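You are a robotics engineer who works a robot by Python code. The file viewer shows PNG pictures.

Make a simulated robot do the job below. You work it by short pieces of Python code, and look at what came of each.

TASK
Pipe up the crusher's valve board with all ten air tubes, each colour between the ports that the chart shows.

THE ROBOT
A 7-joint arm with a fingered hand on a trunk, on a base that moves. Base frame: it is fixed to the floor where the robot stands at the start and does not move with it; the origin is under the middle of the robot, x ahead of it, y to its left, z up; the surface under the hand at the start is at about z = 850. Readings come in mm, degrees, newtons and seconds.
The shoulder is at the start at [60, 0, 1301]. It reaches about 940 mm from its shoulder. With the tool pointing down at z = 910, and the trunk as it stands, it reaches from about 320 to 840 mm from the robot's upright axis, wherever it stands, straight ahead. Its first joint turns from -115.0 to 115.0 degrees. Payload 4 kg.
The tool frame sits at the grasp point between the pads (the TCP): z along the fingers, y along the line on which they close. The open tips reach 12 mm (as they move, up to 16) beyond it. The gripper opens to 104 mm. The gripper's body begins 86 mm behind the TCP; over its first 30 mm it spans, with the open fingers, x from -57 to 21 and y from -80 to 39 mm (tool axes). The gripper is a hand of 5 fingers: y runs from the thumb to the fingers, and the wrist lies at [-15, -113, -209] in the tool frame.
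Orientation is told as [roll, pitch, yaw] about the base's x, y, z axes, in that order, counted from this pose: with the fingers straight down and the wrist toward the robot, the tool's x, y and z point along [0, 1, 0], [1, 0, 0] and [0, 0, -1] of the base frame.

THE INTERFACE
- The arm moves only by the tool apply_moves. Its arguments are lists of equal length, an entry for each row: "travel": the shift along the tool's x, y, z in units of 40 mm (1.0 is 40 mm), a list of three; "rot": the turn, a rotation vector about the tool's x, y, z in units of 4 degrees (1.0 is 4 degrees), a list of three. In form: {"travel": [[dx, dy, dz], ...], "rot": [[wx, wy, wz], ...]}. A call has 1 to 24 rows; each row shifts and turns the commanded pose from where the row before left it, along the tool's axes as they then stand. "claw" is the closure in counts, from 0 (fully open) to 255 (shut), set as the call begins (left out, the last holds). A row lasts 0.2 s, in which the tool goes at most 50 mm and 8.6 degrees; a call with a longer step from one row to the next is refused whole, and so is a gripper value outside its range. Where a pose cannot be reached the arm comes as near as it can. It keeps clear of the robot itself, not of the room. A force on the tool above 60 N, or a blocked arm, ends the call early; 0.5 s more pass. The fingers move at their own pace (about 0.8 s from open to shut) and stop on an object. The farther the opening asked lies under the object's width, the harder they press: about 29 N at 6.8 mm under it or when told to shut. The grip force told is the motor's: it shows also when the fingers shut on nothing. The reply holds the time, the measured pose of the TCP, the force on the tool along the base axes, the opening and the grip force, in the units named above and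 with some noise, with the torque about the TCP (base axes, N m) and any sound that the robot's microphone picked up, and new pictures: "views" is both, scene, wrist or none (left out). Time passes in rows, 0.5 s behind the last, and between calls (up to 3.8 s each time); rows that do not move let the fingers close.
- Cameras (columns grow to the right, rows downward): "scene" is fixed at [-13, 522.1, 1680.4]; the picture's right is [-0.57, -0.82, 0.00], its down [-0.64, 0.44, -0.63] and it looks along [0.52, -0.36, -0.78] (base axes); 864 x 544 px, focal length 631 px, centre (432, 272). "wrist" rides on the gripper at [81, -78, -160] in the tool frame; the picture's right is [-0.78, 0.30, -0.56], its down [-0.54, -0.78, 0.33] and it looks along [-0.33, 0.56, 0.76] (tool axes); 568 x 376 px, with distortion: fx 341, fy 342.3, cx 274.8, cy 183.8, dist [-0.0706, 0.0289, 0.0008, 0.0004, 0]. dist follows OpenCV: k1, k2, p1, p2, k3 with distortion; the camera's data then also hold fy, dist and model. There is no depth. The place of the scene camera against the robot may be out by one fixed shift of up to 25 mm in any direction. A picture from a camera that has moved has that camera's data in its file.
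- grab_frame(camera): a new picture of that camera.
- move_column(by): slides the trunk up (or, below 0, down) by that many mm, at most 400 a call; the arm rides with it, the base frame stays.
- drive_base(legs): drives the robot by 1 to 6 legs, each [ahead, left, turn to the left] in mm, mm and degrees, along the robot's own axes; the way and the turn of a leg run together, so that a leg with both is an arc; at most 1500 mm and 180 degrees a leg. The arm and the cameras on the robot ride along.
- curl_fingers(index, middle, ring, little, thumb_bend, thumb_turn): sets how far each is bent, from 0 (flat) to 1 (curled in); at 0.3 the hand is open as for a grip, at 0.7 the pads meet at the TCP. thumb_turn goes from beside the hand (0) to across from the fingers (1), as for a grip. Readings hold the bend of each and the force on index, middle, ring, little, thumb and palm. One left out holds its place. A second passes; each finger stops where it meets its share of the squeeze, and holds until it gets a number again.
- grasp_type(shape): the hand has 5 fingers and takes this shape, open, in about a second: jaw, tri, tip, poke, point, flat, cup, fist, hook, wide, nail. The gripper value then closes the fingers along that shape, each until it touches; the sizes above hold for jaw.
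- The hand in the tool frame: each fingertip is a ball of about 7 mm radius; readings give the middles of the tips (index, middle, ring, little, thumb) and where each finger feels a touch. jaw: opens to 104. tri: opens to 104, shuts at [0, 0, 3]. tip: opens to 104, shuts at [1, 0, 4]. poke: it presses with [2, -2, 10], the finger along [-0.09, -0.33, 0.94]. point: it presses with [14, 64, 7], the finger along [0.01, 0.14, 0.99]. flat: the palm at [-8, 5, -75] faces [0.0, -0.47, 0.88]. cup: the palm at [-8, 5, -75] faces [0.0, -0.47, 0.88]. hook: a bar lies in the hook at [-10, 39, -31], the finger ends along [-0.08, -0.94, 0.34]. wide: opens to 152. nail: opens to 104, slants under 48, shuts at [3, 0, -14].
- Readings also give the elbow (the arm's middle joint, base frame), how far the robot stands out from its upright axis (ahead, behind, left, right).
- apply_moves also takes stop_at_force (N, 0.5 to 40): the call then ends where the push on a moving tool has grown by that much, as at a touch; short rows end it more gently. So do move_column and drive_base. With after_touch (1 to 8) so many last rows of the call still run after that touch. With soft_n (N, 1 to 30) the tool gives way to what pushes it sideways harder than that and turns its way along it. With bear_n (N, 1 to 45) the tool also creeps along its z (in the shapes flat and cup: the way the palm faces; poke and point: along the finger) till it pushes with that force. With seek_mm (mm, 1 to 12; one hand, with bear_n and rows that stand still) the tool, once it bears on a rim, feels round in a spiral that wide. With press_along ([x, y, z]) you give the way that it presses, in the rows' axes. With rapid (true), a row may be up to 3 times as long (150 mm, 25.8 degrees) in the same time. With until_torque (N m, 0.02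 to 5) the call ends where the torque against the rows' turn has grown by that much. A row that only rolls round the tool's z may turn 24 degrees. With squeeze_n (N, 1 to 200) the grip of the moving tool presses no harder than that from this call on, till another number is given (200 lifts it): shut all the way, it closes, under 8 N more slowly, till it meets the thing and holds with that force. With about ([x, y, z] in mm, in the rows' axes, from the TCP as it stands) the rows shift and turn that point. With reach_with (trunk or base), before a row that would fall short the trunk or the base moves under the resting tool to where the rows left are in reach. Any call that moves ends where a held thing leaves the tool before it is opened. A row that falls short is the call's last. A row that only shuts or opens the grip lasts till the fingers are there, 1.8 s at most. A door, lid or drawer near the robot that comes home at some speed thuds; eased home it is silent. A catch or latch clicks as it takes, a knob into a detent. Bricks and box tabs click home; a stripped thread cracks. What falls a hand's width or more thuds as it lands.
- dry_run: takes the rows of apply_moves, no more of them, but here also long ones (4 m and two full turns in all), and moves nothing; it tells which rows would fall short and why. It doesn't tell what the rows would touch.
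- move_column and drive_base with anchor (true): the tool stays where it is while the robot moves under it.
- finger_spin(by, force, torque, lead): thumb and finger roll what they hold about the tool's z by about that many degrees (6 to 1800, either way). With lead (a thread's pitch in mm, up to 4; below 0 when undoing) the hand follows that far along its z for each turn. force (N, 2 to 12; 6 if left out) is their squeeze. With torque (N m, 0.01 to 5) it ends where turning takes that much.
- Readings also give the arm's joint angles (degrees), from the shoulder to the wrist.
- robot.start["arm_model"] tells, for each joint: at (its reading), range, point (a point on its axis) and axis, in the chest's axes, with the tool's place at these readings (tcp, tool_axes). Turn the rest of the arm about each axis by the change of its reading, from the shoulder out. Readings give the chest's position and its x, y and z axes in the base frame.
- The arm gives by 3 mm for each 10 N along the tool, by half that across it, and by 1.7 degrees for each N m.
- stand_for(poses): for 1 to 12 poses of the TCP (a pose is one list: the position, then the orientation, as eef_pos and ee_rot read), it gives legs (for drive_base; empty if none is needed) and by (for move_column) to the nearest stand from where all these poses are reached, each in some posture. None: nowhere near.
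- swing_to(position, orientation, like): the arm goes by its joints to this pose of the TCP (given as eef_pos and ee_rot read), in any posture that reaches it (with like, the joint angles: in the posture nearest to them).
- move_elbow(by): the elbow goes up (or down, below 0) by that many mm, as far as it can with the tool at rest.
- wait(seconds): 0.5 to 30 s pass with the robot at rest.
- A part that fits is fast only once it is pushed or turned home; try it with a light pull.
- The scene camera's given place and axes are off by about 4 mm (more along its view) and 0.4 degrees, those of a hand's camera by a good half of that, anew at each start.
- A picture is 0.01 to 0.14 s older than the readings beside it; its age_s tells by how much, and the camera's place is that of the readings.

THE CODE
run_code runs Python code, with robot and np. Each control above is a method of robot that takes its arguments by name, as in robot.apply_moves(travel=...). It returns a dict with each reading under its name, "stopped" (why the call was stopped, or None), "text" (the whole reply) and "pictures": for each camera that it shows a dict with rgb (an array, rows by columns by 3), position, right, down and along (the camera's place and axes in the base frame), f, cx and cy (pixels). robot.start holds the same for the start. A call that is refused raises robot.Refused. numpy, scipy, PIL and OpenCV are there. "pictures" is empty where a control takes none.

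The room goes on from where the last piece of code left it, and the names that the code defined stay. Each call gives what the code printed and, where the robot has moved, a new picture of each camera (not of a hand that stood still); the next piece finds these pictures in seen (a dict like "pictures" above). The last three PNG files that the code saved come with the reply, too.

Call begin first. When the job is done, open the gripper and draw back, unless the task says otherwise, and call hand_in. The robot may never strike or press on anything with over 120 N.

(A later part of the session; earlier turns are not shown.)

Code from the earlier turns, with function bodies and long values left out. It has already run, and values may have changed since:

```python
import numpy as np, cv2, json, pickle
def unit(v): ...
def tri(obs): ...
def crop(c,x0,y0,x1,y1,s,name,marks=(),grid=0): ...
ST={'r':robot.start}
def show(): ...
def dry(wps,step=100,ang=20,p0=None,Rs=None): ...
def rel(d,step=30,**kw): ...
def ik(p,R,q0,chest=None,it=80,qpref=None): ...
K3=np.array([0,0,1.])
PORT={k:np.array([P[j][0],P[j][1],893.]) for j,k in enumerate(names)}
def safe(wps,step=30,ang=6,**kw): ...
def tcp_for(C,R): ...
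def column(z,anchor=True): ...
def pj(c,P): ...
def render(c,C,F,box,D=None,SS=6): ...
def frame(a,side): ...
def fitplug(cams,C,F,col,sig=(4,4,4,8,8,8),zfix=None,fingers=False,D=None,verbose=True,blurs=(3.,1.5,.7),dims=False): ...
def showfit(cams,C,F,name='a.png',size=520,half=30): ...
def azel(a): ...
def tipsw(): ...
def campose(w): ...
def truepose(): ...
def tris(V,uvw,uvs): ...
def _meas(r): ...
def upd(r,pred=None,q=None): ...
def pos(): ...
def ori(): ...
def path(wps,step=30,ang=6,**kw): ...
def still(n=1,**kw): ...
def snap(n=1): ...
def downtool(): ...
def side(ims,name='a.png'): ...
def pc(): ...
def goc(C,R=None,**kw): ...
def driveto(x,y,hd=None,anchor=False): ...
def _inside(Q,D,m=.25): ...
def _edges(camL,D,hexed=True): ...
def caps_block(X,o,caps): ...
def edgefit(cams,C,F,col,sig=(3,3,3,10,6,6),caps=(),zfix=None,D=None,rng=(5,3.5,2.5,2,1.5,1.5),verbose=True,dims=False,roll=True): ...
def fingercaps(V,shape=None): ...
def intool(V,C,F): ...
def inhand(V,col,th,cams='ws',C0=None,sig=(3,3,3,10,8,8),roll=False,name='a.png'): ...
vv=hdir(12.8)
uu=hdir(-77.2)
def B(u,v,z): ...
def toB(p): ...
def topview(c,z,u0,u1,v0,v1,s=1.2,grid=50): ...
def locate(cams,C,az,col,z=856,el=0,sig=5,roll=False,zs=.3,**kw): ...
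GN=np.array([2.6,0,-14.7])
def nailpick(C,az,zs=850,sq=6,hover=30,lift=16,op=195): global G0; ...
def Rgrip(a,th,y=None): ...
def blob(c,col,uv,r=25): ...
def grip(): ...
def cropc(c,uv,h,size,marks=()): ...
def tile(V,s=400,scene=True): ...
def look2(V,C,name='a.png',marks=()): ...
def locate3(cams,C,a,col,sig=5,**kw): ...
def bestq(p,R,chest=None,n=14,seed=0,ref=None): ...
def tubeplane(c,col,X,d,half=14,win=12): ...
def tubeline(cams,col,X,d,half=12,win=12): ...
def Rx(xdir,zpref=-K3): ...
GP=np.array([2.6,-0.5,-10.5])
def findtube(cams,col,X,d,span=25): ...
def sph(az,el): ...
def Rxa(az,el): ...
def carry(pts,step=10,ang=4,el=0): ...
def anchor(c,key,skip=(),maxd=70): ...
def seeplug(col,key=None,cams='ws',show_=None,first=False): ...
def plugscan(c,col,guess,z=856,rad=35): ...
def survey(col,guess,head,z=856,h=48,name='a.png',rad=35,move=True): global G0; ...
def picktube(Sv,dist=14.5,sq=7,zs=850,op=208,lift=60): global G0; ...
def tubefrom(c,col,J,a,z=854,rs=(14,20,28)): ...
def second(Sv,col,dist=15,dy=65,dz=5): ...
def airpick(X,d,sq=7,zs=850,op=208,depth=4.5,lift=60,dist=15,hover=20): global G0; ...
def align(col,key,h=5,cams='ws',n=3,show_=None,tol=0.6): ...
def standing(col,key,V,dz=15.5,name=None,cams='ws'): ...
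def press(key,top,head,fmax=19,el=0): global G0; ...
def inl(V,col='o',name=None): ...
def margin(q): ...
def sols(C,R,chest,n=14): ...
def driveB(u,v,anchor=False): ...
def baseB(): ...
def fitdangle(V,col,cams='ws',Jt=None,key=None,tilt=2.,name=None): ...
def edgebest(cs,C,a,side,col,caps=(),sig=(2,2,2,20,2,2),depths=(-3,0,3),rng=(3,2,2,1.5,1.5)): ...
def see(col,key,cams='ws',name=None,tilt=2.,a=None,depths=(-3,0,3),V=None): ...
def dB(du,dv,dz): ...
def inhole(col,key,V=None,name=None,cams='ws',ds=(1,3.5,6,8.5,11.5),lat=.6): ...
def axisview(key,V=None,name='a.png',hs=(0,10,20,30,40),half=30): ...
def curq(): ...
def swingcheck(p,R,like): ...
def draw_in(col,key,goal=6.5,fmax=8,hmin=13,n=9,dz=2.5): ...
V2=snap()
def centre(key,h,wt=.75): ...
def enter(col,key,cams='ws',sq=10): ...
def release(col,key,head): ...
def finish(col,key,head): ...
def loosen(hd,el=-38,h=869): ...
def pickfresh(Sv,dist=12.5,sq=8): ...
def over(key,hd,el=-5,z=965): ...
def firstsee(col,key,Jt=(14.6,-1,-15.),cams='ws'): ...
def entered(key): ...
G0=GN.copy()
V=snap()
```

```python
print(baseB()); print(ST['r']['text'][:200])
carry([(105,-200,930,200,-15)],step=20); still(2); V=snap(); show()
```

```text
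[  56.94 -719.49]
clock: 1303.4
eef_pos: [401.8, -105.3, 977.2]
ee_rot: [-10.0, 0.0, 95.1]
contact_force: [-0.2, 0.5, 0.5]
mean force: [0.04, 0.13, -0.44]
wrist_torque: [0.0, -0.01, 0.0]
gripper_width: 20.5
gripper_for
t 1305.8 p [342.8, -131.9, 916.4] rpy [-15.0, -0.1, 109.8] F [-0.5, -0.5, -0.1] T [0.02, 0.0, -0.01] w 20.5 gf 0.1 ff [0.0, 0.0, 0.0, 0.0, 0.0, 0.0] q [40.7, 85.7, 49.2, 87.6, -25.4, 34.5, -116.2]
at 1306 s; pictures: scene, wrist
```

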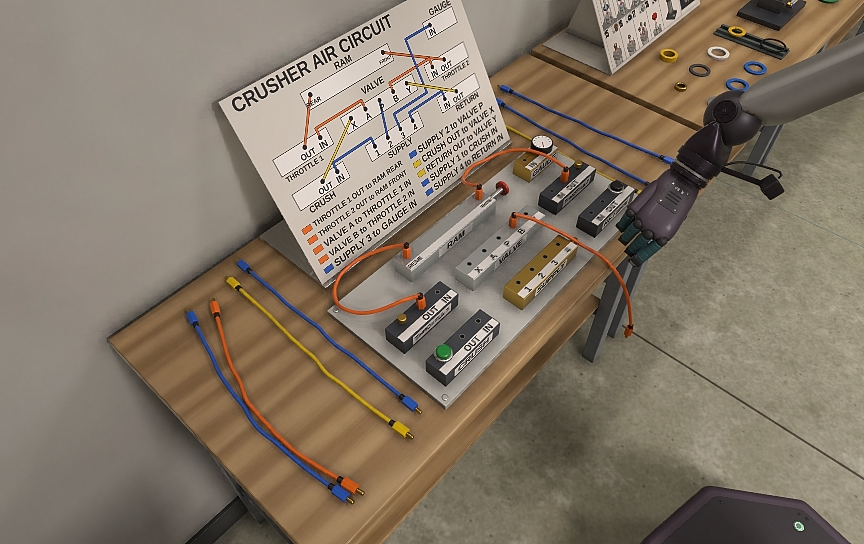

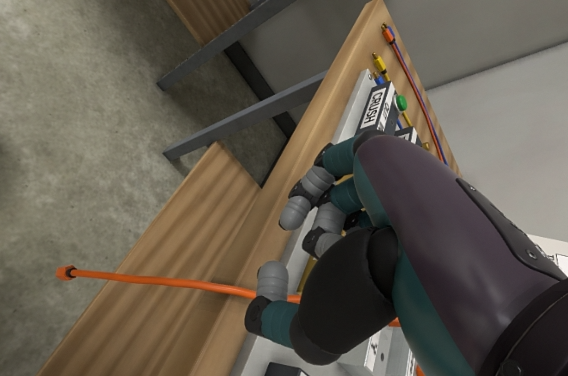

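```python
J,e=tri([(V['s'],630.3,325),(V['w'],75,273)]); print(toB(J),e)
d0=sph(205,-55); X0=findtube([V['w'],V['s']],'o',J-d0*22,d0,span=12)
X,d=tubeline([V['w'],V['s']],'o',X0,d0,half=14,win=9)
C,F=edgebest([V['w'],V['s']],J-K3*18.5,-K3,uu,'o',sig=(3,3,3,25,4,4)); J2=C-F[:,0]*18.5; print(ST['score'],toB(J2),azel(F[:,0])); showfit([V['w'],V['s']],C,F,'a.png',size=420,half=50)
hd,el=azel(d)
for e_ in (el,el+15):
    R=Rxa(hd,e_); Xp=X+d*((J2-X)@d-12)
    print(e_,dry([(tcp_for(Xp-R[:,2]*45,R),R),(tcp_for(Xp,R),R)],step=30,ang=6)['text'].split('\n')[0]); print('wrist',toB(tcp_for(Xp,R)+R@[-15,-113,-209]),'cam',toB(tcp_for(Xp,R)+R@[81,-78,-160]))
```

```text
[ 132.31 -221.41  709.94] [array([-0.4, -0.4]), array([-0.9, -0.7])]
tube at [ 130.23 -216.    733.02] az/el [214.3 -74.4] n [9, 9] res [-0.  0.] sv [1.03 0.96]
104.72683702222687 [ 133.07 -222.61  711.66] [  8.4 -89.2]
-74.4 would fall short: row 6, 7, 8, 9, 10, 11, 13 (row 6: the arm would meet the robot's body; short by 18.0 mm and 6.0 degrees; the last pose is in reach with the trunk moved by -50.0 mm; with reach_with the robot looks for a place from which the rows are in reach)
wrist [ 303.26 -346.93  792.11] cam [ 262.86 -339.87  686.47]
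-59.400000000000006 would fall short: row 5, 6, 7, 8, 10 (row 5: the arm would meet the robot's body; short by 12.0 mm and 3.0 degrees; the last pose is in reach with the trunk moved by -50.0 mm; with reach_with the robot looks for a place from which the rows are in reach)
wrist [ 294.42 -324.48  836.96] cam [ 264.31 -343.54  729.39]
at 1306 s; pictures: scene, wrist, a.png
```

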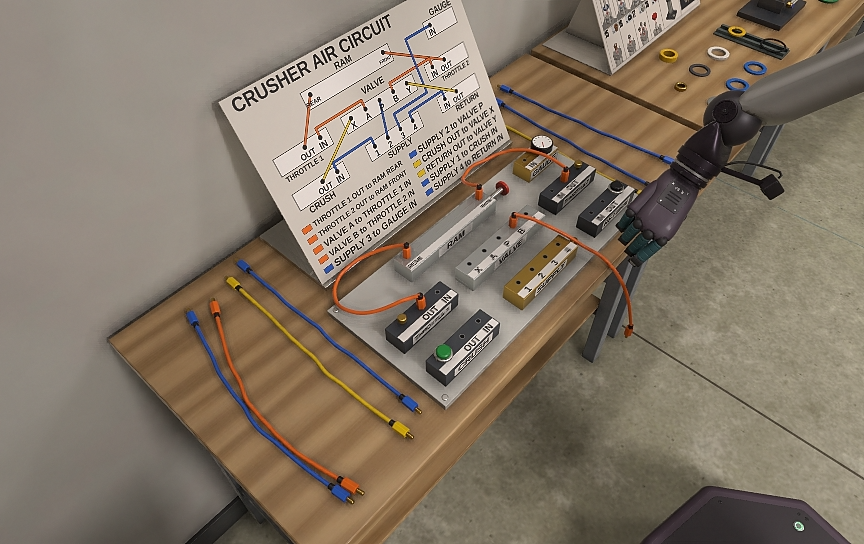

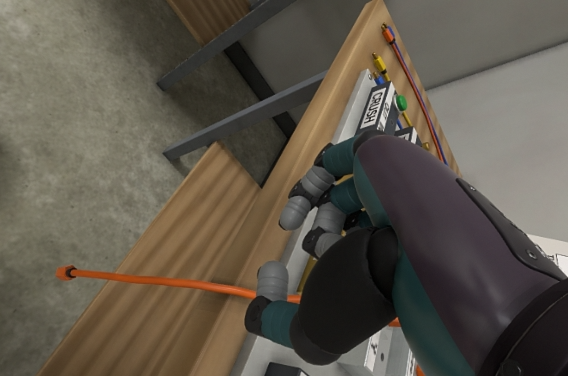

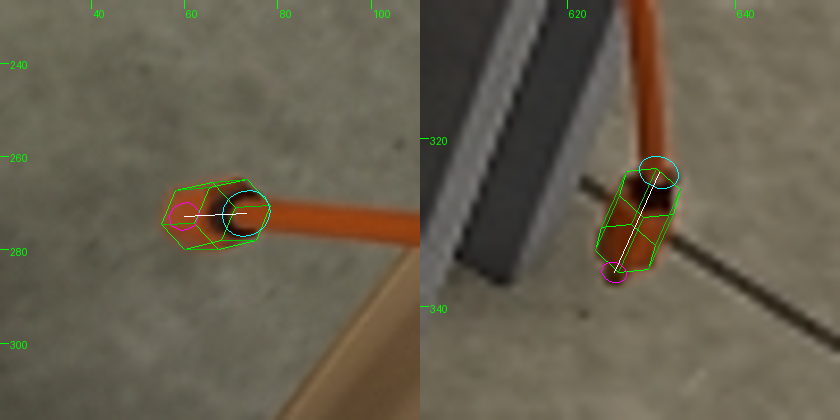

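```python
column(1200); R=Rxa(200,-60); Xp=X+d*((J2-X)@d-12); print(toB(Xp))
pre=Xp-R[:,2]*45+R[:,1]*8
safe([(tcp_for(B(125,-270,900),Rxa(200,-35)),Rxa(200,-35)),(tcp_for(pre+[0,0,40]-vv*15,R),R),(tcp_for(pre,R),R)],step=20,ang=6); still(4); V2=snap(); show()
X,d=tubeline([V['w'],V2['w'],V2['s']],'o',Xp-d*8,d,half=10,win=9)
C,F=edgebest([V2['w'],V['w'],V['s']],J2-K3*18.5,-K3,uu,'o',sig=(3,3,3,25,4,4)); J2=C-F[:,0]*18.5; print(ST['score'],toB(J2),azel(F[:,0])); showfit([V2['w'],V2['s']],C,F,'a.png',size=420,half=50)
```

```text
[ 131.27 -218.63  722.9 ]
NOT GOING: would fall short: row 10, 12, 13 (row 10: the arm would meet the robot's body; short by 11.0 mm and 3.0 degrees; another posture of the arm reaches the last pose; with reach_with the robot looks for a place from which the rows are in reach)
fingertips at the last pose, as now bent (base frame): [[281.0, -154.0, 743.0], [267.0, -183.0, 770.0], [269.0, -185.0, 788.0], [269.0, -186.0, 802.0], [292.0, -188.0, 744.0]]
Traceback (most recent call last):
  File "code160", line 3, in <module>
    safe([(tcp_for(B(125,-270,900),Rxa(200,-35)),Rxa(200,-35)),(tcp_for(pre+[0,0,40]-vv*15,R),R),(tcp_for(pre,R),R)],step=20,ang=6); still(4); V2=snap(); show()
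    ~~~~^^^^^^^^^^^^^^^^^^^^^^^^^^^^^^^^^^^^^^^^^^^^^^^^^^^^^^^^^^^^^^^^^^^^^^^^^^^^^^^^^^^^^^^^^^^^^^^^^^^^^^^^^^^^^^^^^^^^^^^^^^^
  File "code11", line 12, in safe
    print('NOT GOING:',d['text']); raise RuntimeError('reach')
                                   ^^^^^^^^^^^^^^^^^^^^^^^^^^^
RuntimeError: reach
at 1308 s; pictures: scene, wrist
```

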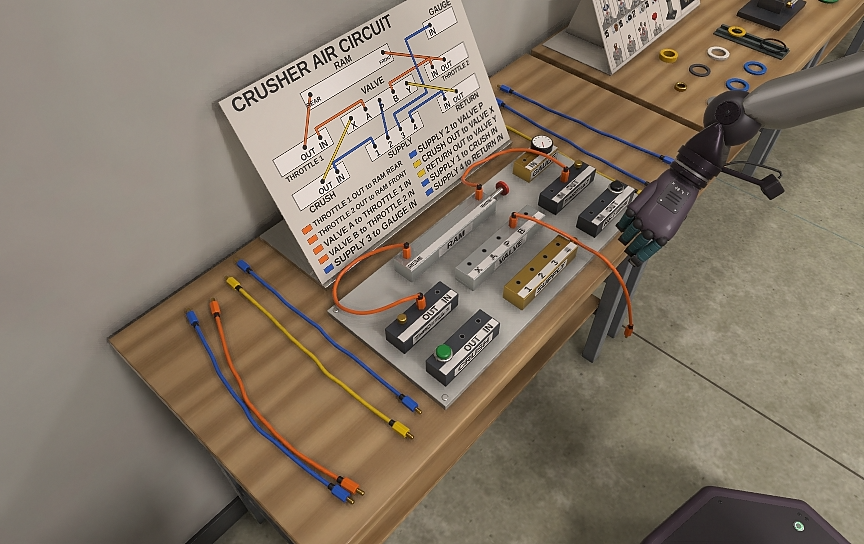

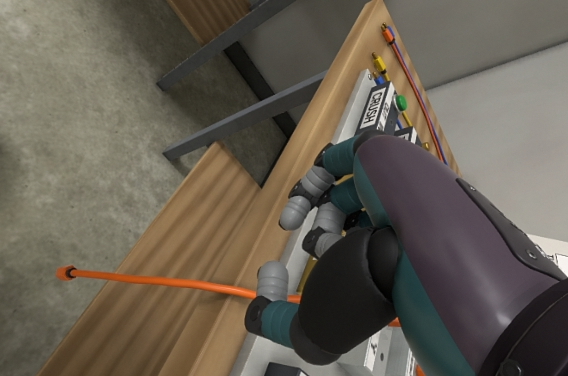

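```python
show(); print(ST['r']['elbow'],ST['r']['chest position'])
for hd in (160,180,200,220):
    for el in (-45,-60):
        R=Rxa(hd,el); pre=Xp-R[:,2]*45
        t=dry([(tcp_for(B(125,-270,900),Rxa(hd,-30)),Rxa(hd,-30)),(tcp_for(pre+[0,0,40]-vv*15,R),R),(tcp_for(pre,R),R),(tcp_for(Xp,R),R)],step=25,ang=7)['text'].split('\n')[0]
        q,e=ik(tcp_for(Xp,R),R,curq()); print(hd,el,t[:130],q.round())
```

```text
t 1308.3 p [342.8, -131.8, 916.8] rpy [-15.0, -0.1, 109.8] F [-0.5, 0.0, 0.5] T [-0.03, 0.05, 0.02] w 20.5 gf 0.0 ff [0.0, 0.1, 0.0, 0.0, 0.0, 0.0] q [44.5, 70.6, 56.3, 95.6, -20.6, 40.7, -109.8]
[116.8, -440.8, 1316.4] [-177.7, -209.2, 1199.8]
160 -45 every row is in reach [ 15.  88.   9. 103. -32. -59. -75.]
160 -60 every row is in reach [ 18.  96.  12. 101. -31. -73. -92.]
180 -45 every row is in reach [ 27.  88.  14.  97. -64. -44. -72.]
180 -60 every row is in reach [ 31.  95.  14.  96. -63. -58. -89.]
200 -45 every row is in reach [  70.  121.   62.   88.  -61.   30. -139.]
200 -60 would fall short: row 8, 10, 11, 12 (row 8: the arm would meet the robot's body; short by 9.0 mm and 3.0 degrees; another posture  [  82.  134.   64.   87.  -58.   35. -163.]
220 -45 every row is in reach [  63.  121.   69.   77.  -55.   53. -155.]
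220 -60 would fall short: row 9, 10, 11, 12, 13 (row 9: the arm would meet the robot's body; short by 8.0 mm and 2.0 degrees; another post [  71.  133.   75.   75.  -55.   58. -172.]
at 1308 s; pictures: scene, wrist
```

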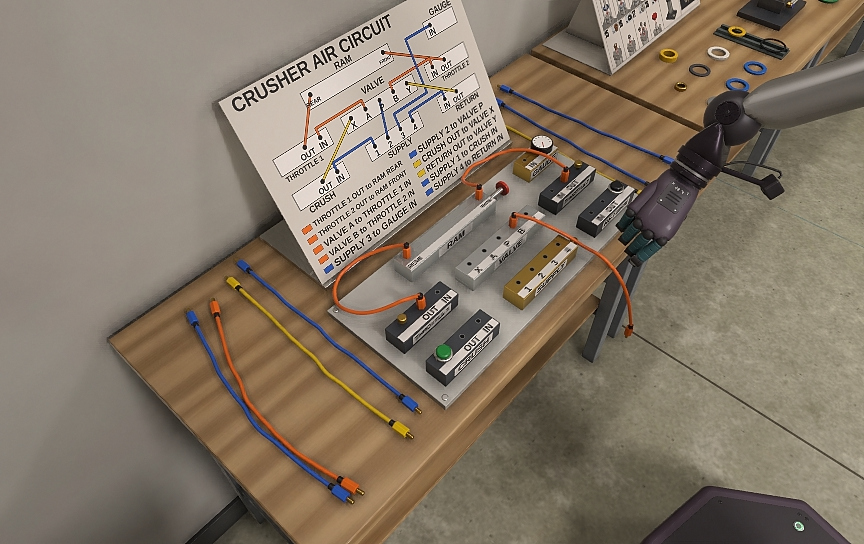

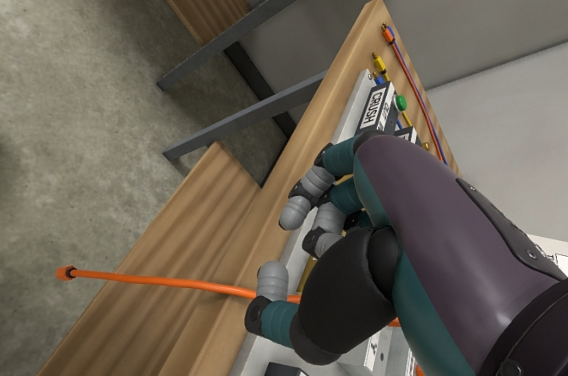

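```python
def Ralong(hd,el,d):
    z=Rxa(hd,el)[:,2]; x=unit(d-z*(d@z)); return np.array([x,np.cross(z,x),z]).T
R=Ralong(180,-60,d); pre=Xp-R[:,2]*45+R[:,1]*8
safe([(tcp_for(B(125,-270,900),Rxa(180,-30)),Rxa(180,-30)),(tcp_for(pre+[0,0,40]-vv*15,R),R),(tcp_for(pre,R),R)],step=20,ang=6); still(4); V2=snap(); show()
X,d=tubeline([V['w'],V2['w'],V['s']],'o',Xp-d*8,d,half=10,win=9)
C,F=edgebest([V2['w'],V['w'],V['s']],J2-K3*18.5,-K3,uu,'o',sig=(3,3,3,25,4,4)); J2=C-F[:,0]*18.5; print(ST['score'],toB(J2),azel(F[:,0])); showfit([V2['w'],V2['s']],C,F,'a.png',size=420,half=50)
```

```text
t 1312.7 p [299.0, -157.1, 738.2] rpy [-59.6, 7.8, 94.9] F [-0.5, -0.9, -0.2] T [0.02, 0.0, 0.03] w 20.5 gf 0.0 ff [0.0, 0.1, 0.0, 0.0, 0.1, 0.0] q [65.3, 107.4, 37.5, 106.1, -65.7, -21.4, -129.5]
tube at [ 131.   -217.18  730.79] az/el [212.3 -74.5] n [9, 6, 9] res [ 0.17 -0.08 -0.79] sv [1.44 0.97 0.01]
187.20246124422945 [ 133.1  -222.25  711.06] [196.8 -89.1]
at 1313 s; pictures: scene, wrist, a.png
```

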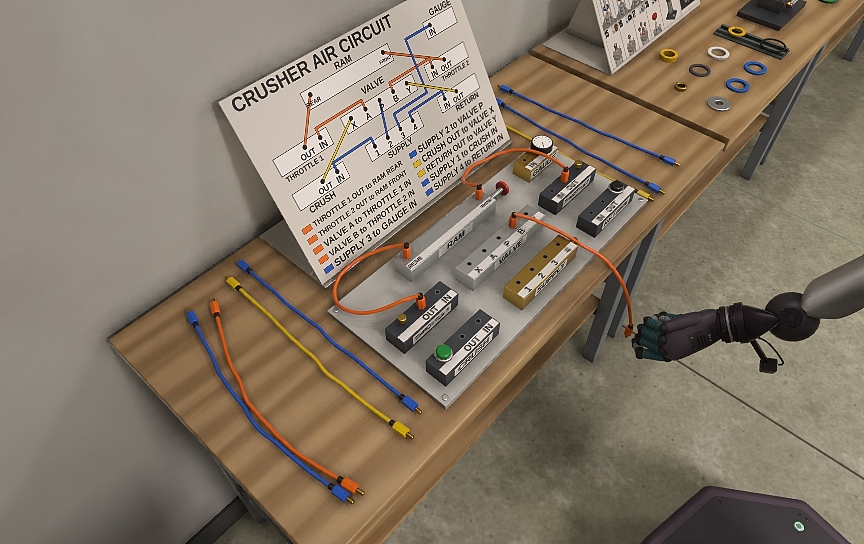

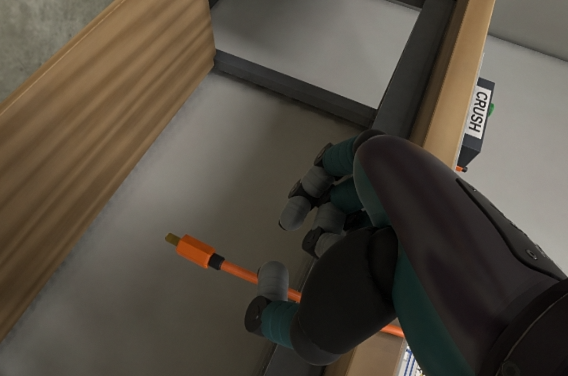

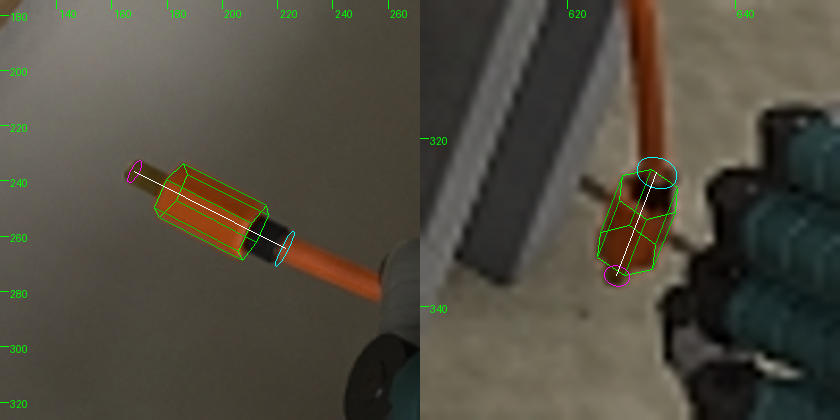

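```python
src='''
def airpinch(Xp,R,sq=8,depth=4.5):
    global G0
    G0=GN.copy(); C=Xp-R[:,2]*depth
    goc(C-R[:,2]*22,R,step=8); goc(C,R,step=3); still(2); print('err',(R.T@(pc()-C)).round(1))
    still(9,claw=255,squeeze_n=sq); grip(); G0=GP.copy()
'''
open('lib22.py','w').write(src); exec(src)
Xp=X+d*((J2-X)@d-12); airpinch(Xp,R); rel(-vv*15+[0,0,25],step=6); still(3); grip(); V=snap(); crop(V['w'],180,170,340,300,4,'a.png');
```

```text
err [-0.6  0.1  0.2]
w 0.0 gf 7.6 ff [0.0, 0.0] tips [  3.6   4.5 -13.3] [  2.7 -11.1 -13.6] z [723.1 726.2] F [0.3, -0.7, 0.9] touch None
w 0.0 gf 8.2 ff [0.1, 0.0] tips [  3.6   4.5 -13.3] [  2.7 -11.1 -13.6] z [747.5 750.6] F [0.6, -0.9, -0.3] touch None
at 1322 s; pictures: scene, wrist, a.png
```

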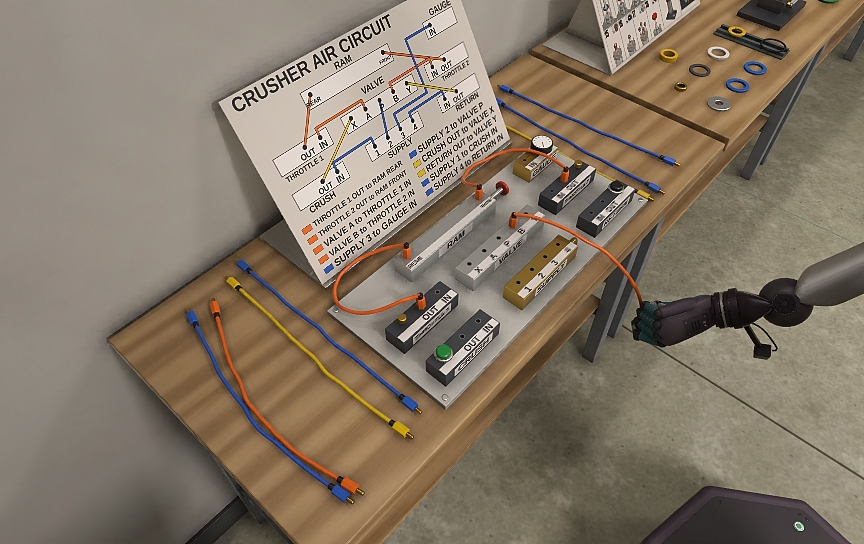

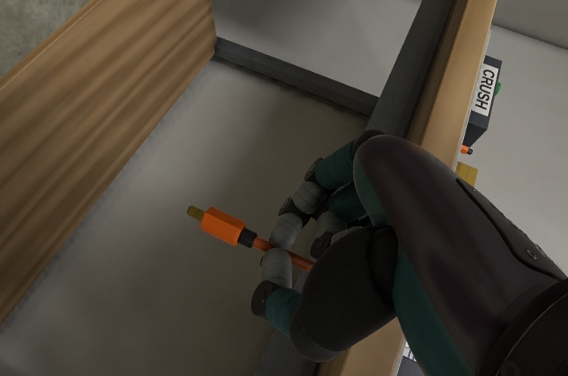

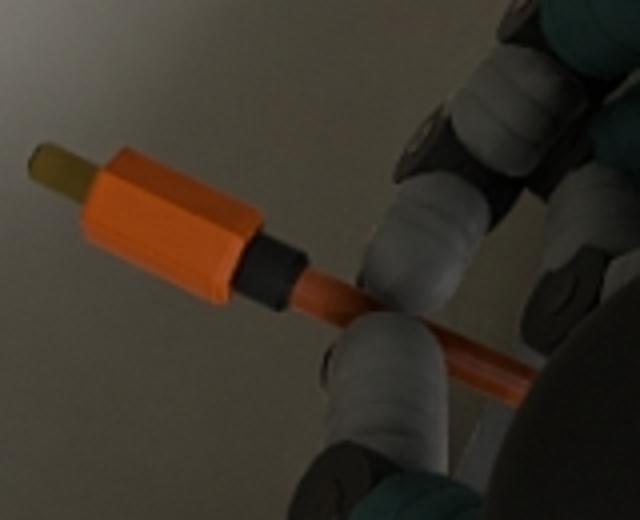

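```python
carry([(135,-265,850,182,-40),(140,-235,960,182,-15)],step=10); column(1320); driveB(70,-650,anchor=True)
carry([(160,-130,1010,178,-8),(170,-30,1010,165,-5),(165,10,990,140,-5),over('T2I',130)],step=10); firstsee('o','T2I',(15,-1,-13))
```

```text
base [-109.1 -207.5    0.4] chest [-107.3, -207.0, 1319.6]
anchor [ 0.9  -1.38  0.  ]
score 111 Jt [18.63 -1.89 -9.84] az/el [ 80.7 -88.5] tip-port(uvz) [-3.64 -1.54 30.78] joint [-2.63 -1.95 71.06]
score 112 Jt [18.5 -1.5 -8.9] az/el [177. -87.] tip [-3.2 -3.6 29.9] joint [-2.6 -1.5 70.1] F [-0.5, -0.3, -0.7] anch [ 0.9 -1.4]
w 0.0 gf 8.2 ff [0.0, 0.1] tips [  3.6   4.5 -13.3] [  3.1 -11.2 -14.8] z [968.7 970.4] F [-0.5, -0.3, -0.7] touch None
q [22.0, 71.8, 30.8, 80.1, -9.5, 5.4, -50.3]
at 1347 s; pictures: scene, wrist, a.png
```

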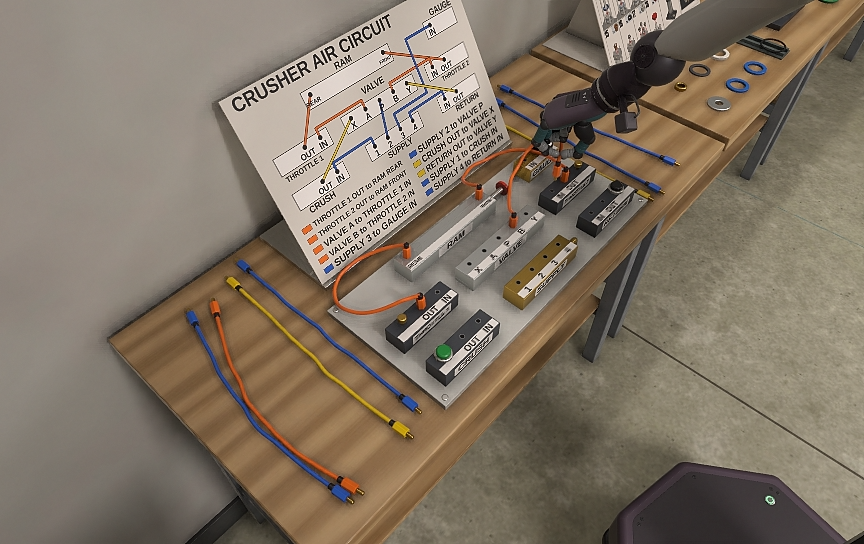

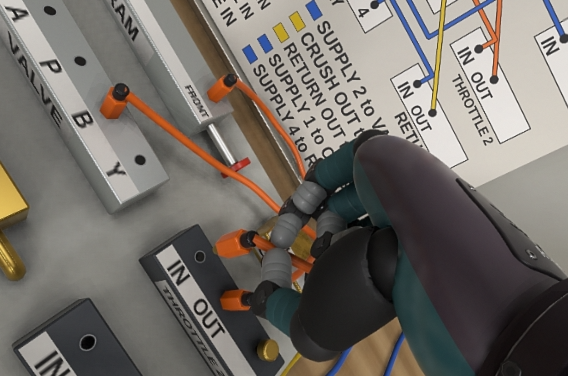

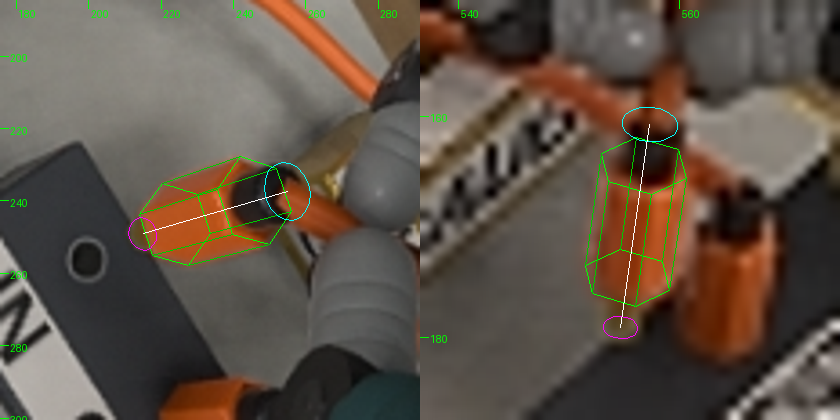

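```python
enter('o','T2I')
if entered('T2I'): draw_in('o','T2I',n=9,hmin=17,fmax=8,goal=6.2); V=axisview('T2I'); grip()
```

```text
score 114 Jt [ 20.   -2.  -10.9] az/el [170. -88.] tip [-4.5 -4.1 31.8] joint [-3.9 -2.7 72. ] F [-0.2, 0.1, -0.5] anch [ 0.9 -1.4]
score 120 Jt [ 19.5  -2.7 -11. ] az/el [184. -87.] tip [ 0.6 -1.4  4.8] joint [ 1.   0.7 45. ] F [-0.1, 0.5, 0.1] anch [ 0.9 -0.7]
score 118 Jt [ 18.9  -2.6 -10.9] az/el [182. -86.] tip [ 0.5 -0.6  2.7] joint [ 0.9  1.9 42.9] F [0.0, -1.5, -0.4] anch [ 0.5 -0.2]
anchor [ 0.09 -0.18  0.  ]
in hole: scores [(127, np.float64(1.2)), (128, np.float64(1.6)), (112, np.float64(3.0))] tip [ 0.1 -1.1 -1.5] joint [-0.3  1.  38.7] el -87 Jt [ 19.2  -2.7 -13.1] F [0.6, 0.2, 0.4]
pinch [13.6 10.7 37.4]
in hole: scores [(129, np.float64(2.2)), (129, np.float64(2.4)), (128, np.float64(2.7))] tip [ 0.2 -0.8 -2.4] joint [-1.2  0.1 37.8] el -88 Jt [ 20.   -2.4 -14.5] F [0.3, 0.4, 1.1]
   pinch [13.6  9.8 35.2] w 0.0
in hole: scores [(125, np.float64(2.6)), (124, np.float64(2.9)), (122, np.float64(3.2))] tip [ 0.3 -1.1 -2.6] joint [ 1.  -0.  37.7] el -88 Jt [ 18.7  -3.1 -16.4] F [-0.7, -0.3, 2.3]
   pinch [14.5  9.9 33.1] w 0.0
in hole: scores [(129, np.float64(3.5)), (129, np.float64(3.7)), (128, np.float64(4.0))] tip [ 0.2 -0.9 -3.5] joint [-0.6 -0.  36.8] el -88 Jt [ 18.7  -1.9 -17.9] F [0.4, 0.4, 3.4]
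   pinch [13.7  9.7 30.6] w 0.0
in hole: scores [(121, np.float64(3.6)), (122, np.float64(4.2)), (122, np.float64(4.5))] tip [ 0.2 -0.6 -4.2] joint [ 1.1 -0.5 36.1] el -89 Jt [ 18.7  -2.6 -19.1] F [0.5, -0.4, 6.0]
   pinch [14.4  9.5 28.3] w 0.0
in hole: scores [(123, np.float64(4.4)), (124, np.float64(5.2)), (124, np.float64(5.5))] tip [ 0.1 -0.8 -5.2] joint [ 0.3 -0.3 35.1] el -89 Jt [ 18.7  -3.  -18.8] F [0.8, 0.4, 6.6]
   pinch [13.6  9.9 26.4] w 0.0
in hole: scores [(119, np.float64(5.0)), (123, np.float64(5.8)), (123, np.float64(6.2))] tip [ 0.1 -0.5 -6.1] joint [ 1.3 -0.4 34.1] el -88 Jt [ 17.6  -3.9 -21.3] F [-0.2, 0.0, 5.6]
   pinch [13.6 10.1 24.1] w 0.0
in hole: scores [(126, np.float64(5.6)), (125, np.float64(5.8)), (101, np.float64(8.2))] tip [ 0.1 -0.9 -5.5] joint [-0.1  0.9 34.7] el -87 Jt [ 16.1  -3.7 -23.7] F [0.7, 0.5, 6.6]
   pinch [12.3 10.4 21.8] w 0.2
in hole: scores [(123, np.float64(5.6)), (123, np.float64(5.8)), (104, np.float64(8.1))] tip [-0.1 -1.1 -5.8] joint [ 0.7  0.6 34.4] el -87 Jt [ 16.7  -3.2 -24.7] F [0.0, 0.1, 8.2]
   pinch [12.5  9.8 19.8] w 0.9
anchor [ 0.41 -0.78  0.  ]
w 0.9 gf 9.8 ff [0.5, 0.3] tips [  6.9   5.5 -13.8] [  4.1 -10.3 -15.2] z [915.7 917.4] F [0.2, -0.1, 8.3] touch [[11.5, 0.1, -14.0]]
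at 1373 s; pictures: scene, wrist, b.png, a.png
```

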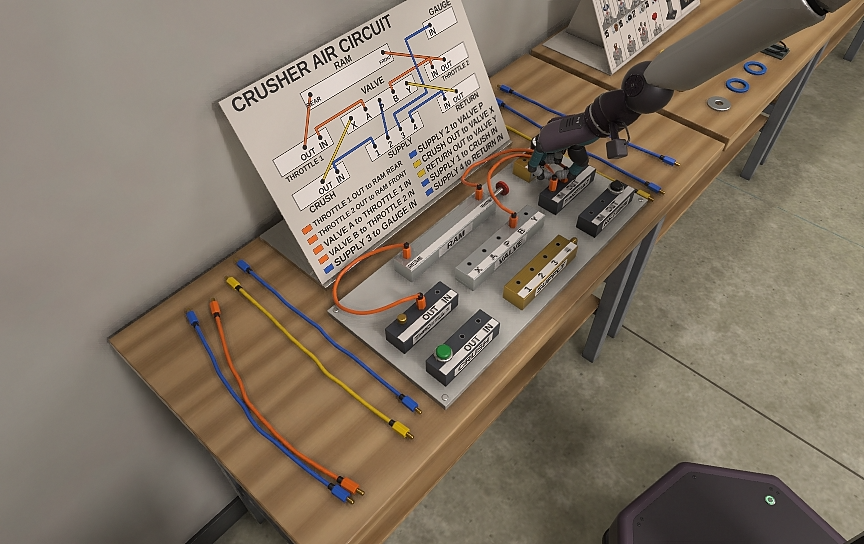

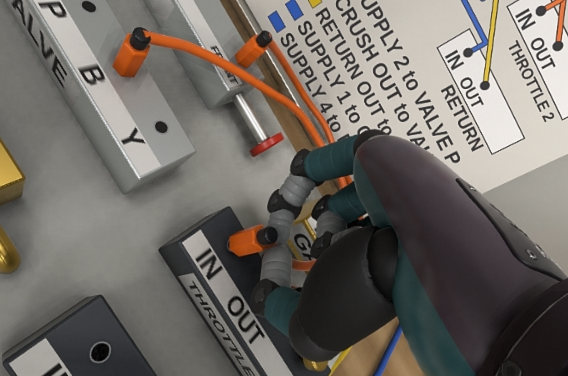

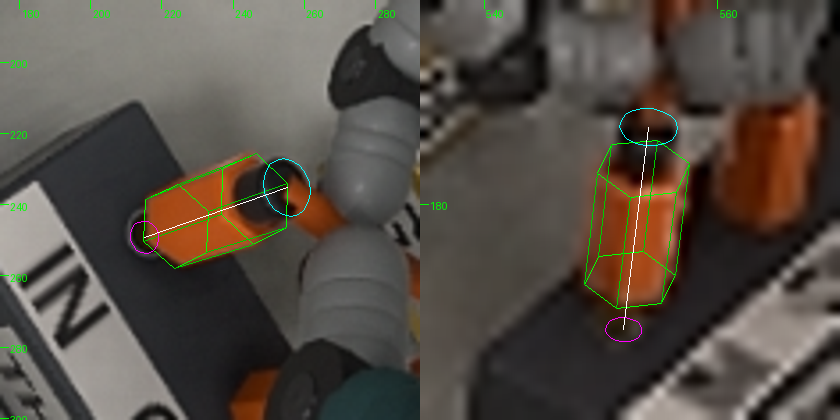

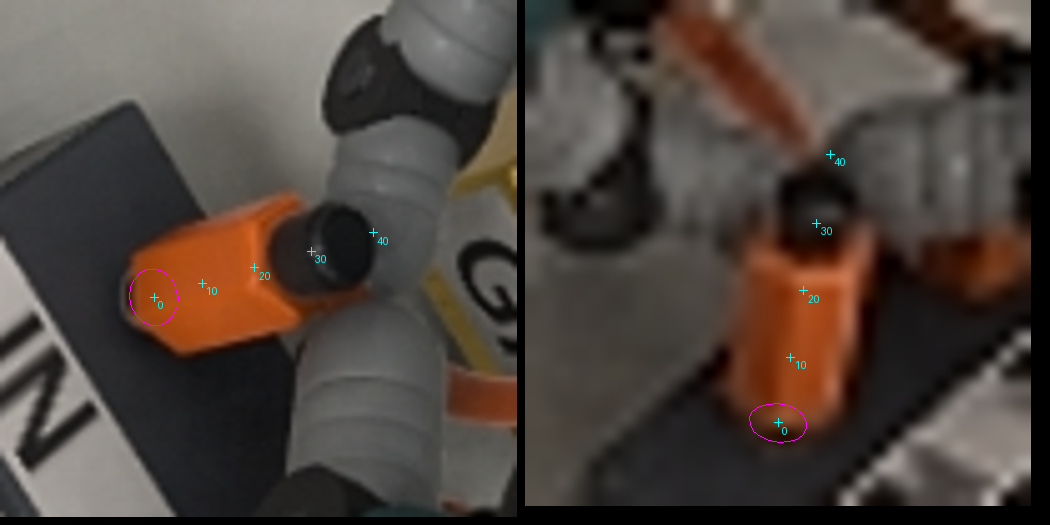

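```python
finish('o','T2I',130)
```

```text
standing score 127 centre [ 0.61 -0.75 15.54] top [ 1.08 -1.01 34.04] az/el [ 74.3 -88.3]
NOTE: heard: snap
F [-1.5, 1.2, 17.5] z 34.88149909526919
SNAP
standing score 130 centre [ 0.25 -0.43 11.33] top [ 0.41 -0.16 29.82] az/el [161.3 -89. ]
['B', 'RAM_F', 'RAM_R', 'T1O', 'T2I', 'T2O']
at 1391 s; pictures: scene, wrist, a.png, b.png
```

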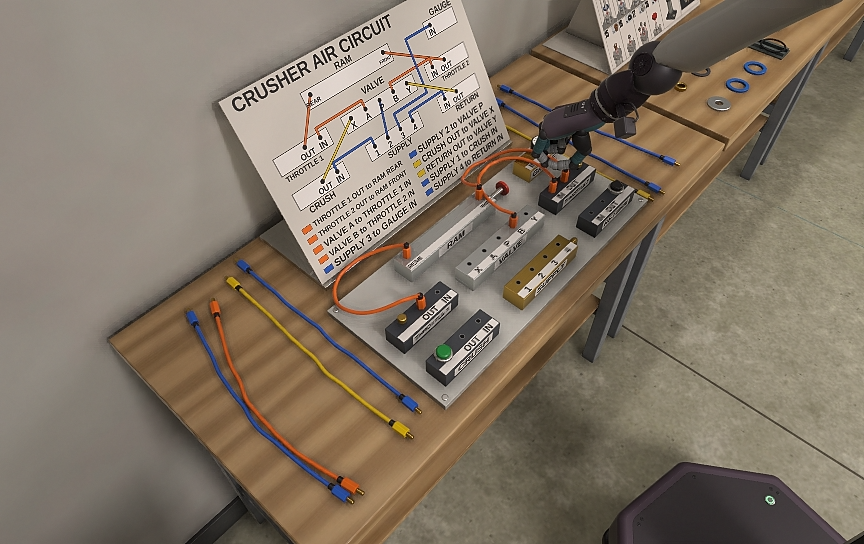

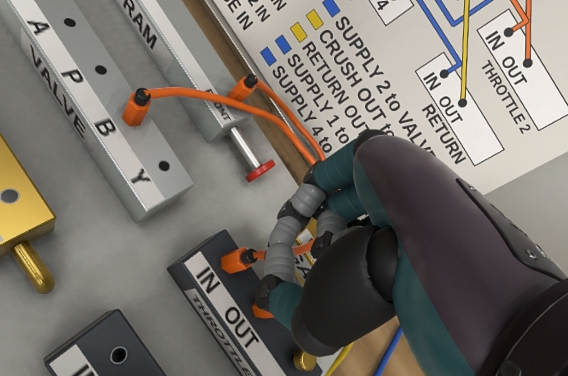

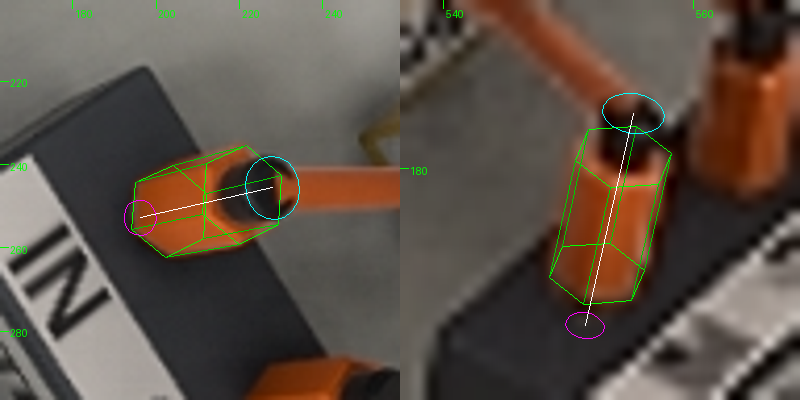

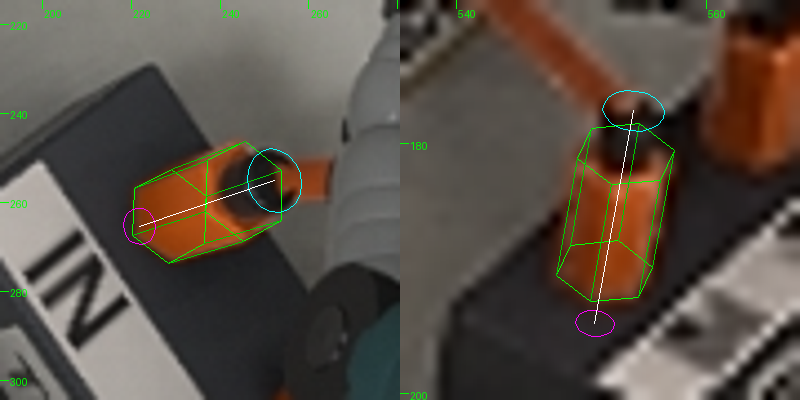

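```python
G0=GN.copy(); carry([(190,20,1000,137,0),(260,100,1000,140,0)],step=20); still(2,claw=205,squeeze_n=200); V=snap()
crop(V['s'],440,120,620,230,5,'a.png');
```

```text
at 1395 s; pictures: scene, wrist, a.png
```

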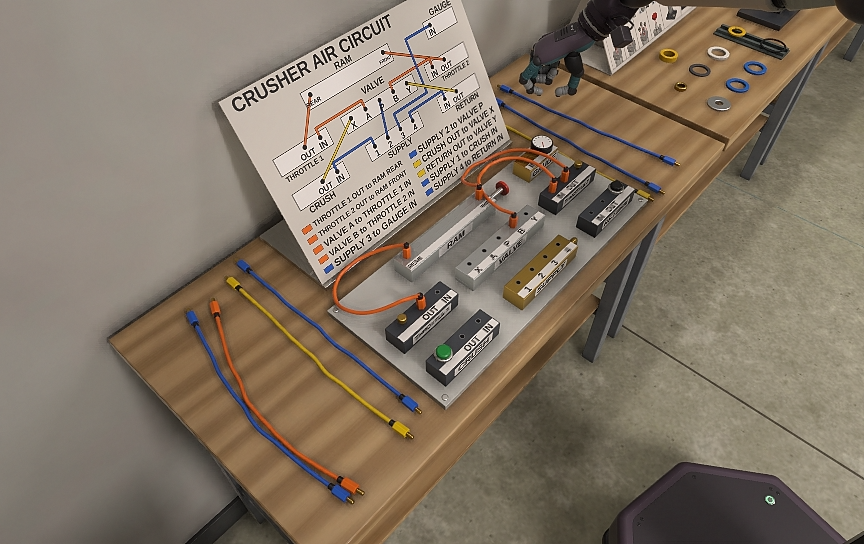

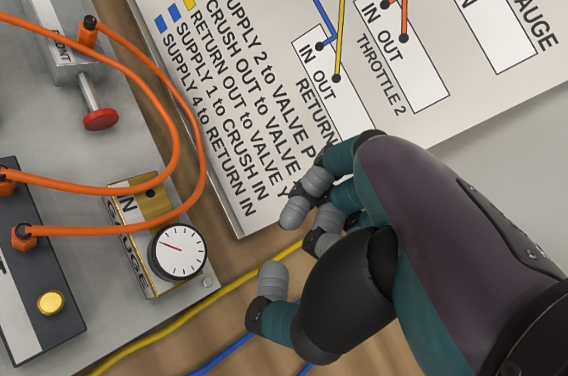

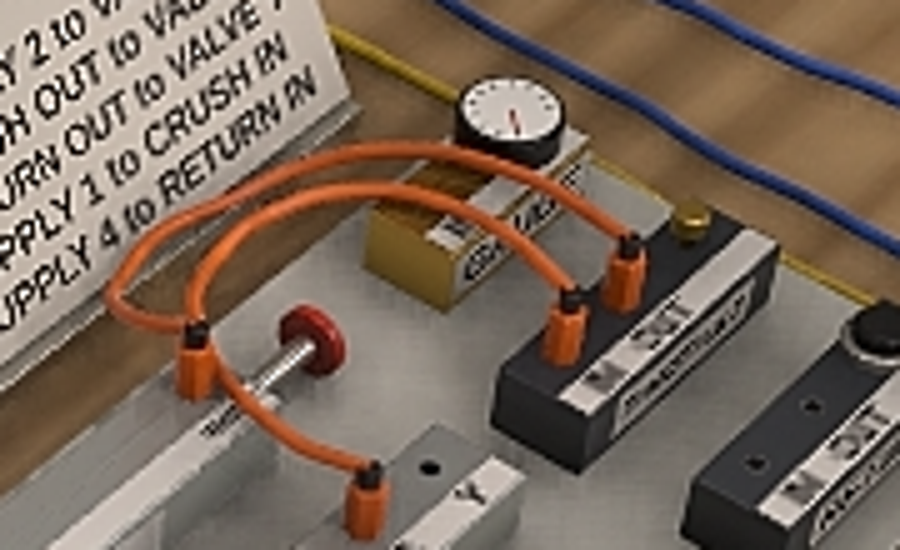

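```python
carry([(150,-60,1030,160,0),(0,-100,1030,185,0)],step=25); driveB(-200,-600); print(toB(pc()))
carry([(-440,-30,940,200,0)],step=25); still(2); V=snap(); show(); topview(V['w'],856,-520,-280,-160,20,3.5,20).save('a.png')
```

```text
base [-123.2   73.5    0.6] chest [-116.6, 73.3, 1319.6]
[-279.43  -48.51 1031.2 ]
t 1404.6 p [385.3, 433.9, 925.7] rpy [0.1, 0.0, 109.7] F [0.1, -0.1, -0.3] T [0.0, -0.01, 0.0] w 20.8 gf 0.0 ff [0.1, 0.0, 0.0, 0.1, 0.1, 0.0] q [-0.6, 87.7, 50.2, 66.0, -22.1, 39.5, -82.9]
at 1405 s; pictures: scene, wrist, a.png
```

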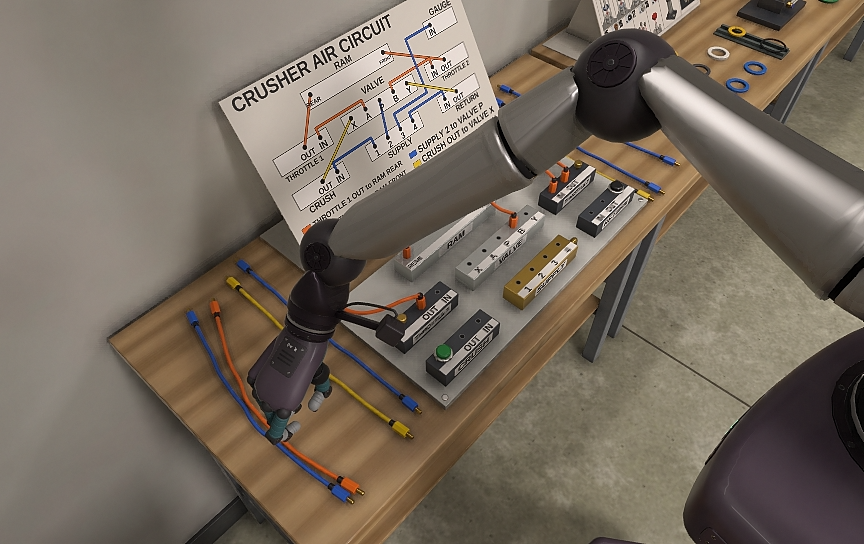

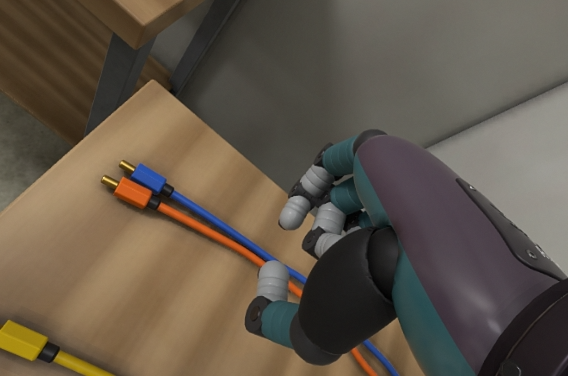

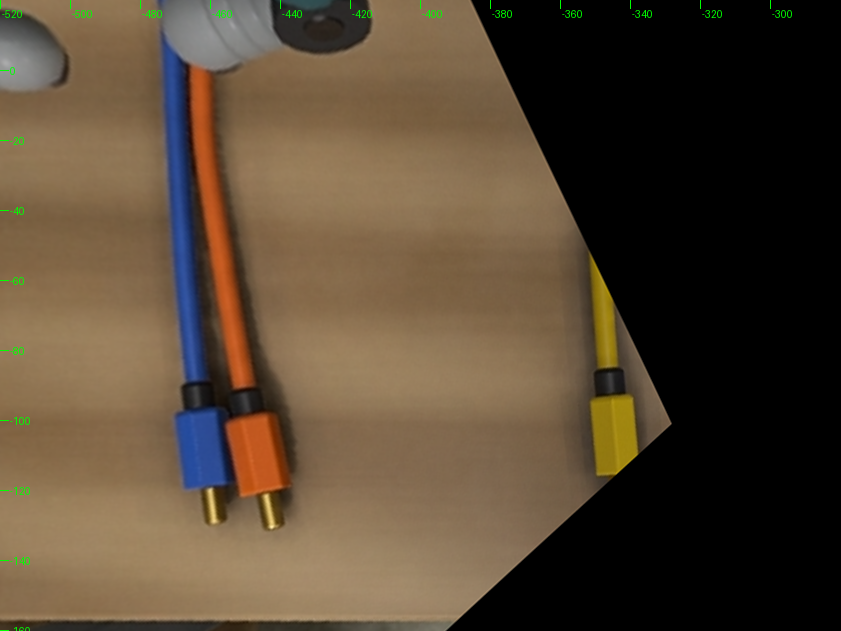

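```python
Sv=survey('o',B(-446,-110,856),203,rad=12); show(); print([toB(t).round(1) for t in Sv['tp']])
```

```text
score 92 plug [-446.45 -109.33  856.02] az [204.4  -1. ] joint [-450.17  -91.22  856.36] tube heading 203 fold 1
t 1405.9 p [338.7, 428.6, 891.4] rpy [0.0, -0.4, 113.2] F [0.8, -0.3, -0.7] T [0.0, -0.03, -0.02] w 20.8 gf 0.0 ff [0.1, 0.1, 0.0, 0.0, 0.0, 0.0] q [0.2, 89.8, 48.6, 72.7, -24.0, 33.7, -85.1]
[array([-453.4,  -77.6,  854.5]), array([-454.4,  -71.7,  854.5]), array([-455.9,  -63.8,  854.5])]
at 1406 s; pictures: scene, wrist, a.png
```

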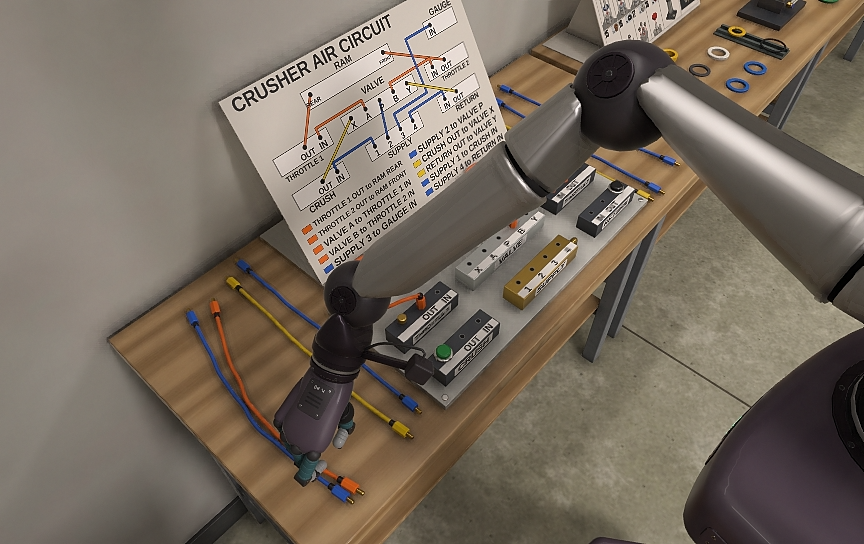

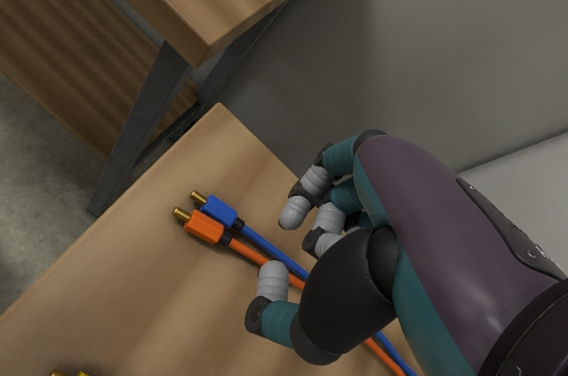

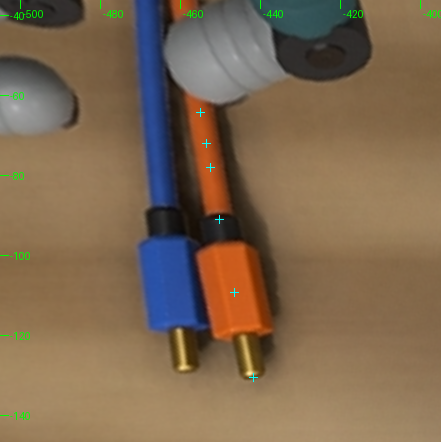

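```python
R=Rxa(Sv['hd'],0); S2=dict(Sv); S2['tp']=[t-R[:,1]*11.2 for t in Sv['tp']]
picktube(S2,dist=13,sq=8,lift=12); still(2); V=snap(); crop(V['w'],160,160,340,300,4,'a.png');
```

```text
STOPPED: stopped in row 4: the force on the tool changed by as much as was asked; the commanded pose now lies on the ro
w 19.7 gf 0.0 ff [0.0, 0.1] tips [  3.4  16.8 -14. ] [  2.  -17.9 -14.3] z [862.5 863. ] F [-1.1, 1.2, 2.4] touch None
w 0.1 gf 8.0 ff [0.0, 0.1] tips [  7.3   0.9 -14.9] [  3.   -6.2 -15.6] z [863.2 864. ] F [0.9, -0.3, 3.4] touch None
w 0.1 gf 7.8 ff [0.0, 0.0] tips [  7.    1.3 -13.8] [  2.3  -6.1 -14.8] z [871.4 872.4] F [1.0, -0.3, -0.3] touch None
at 1417 s; pictures: scene, wrist, a.png
```

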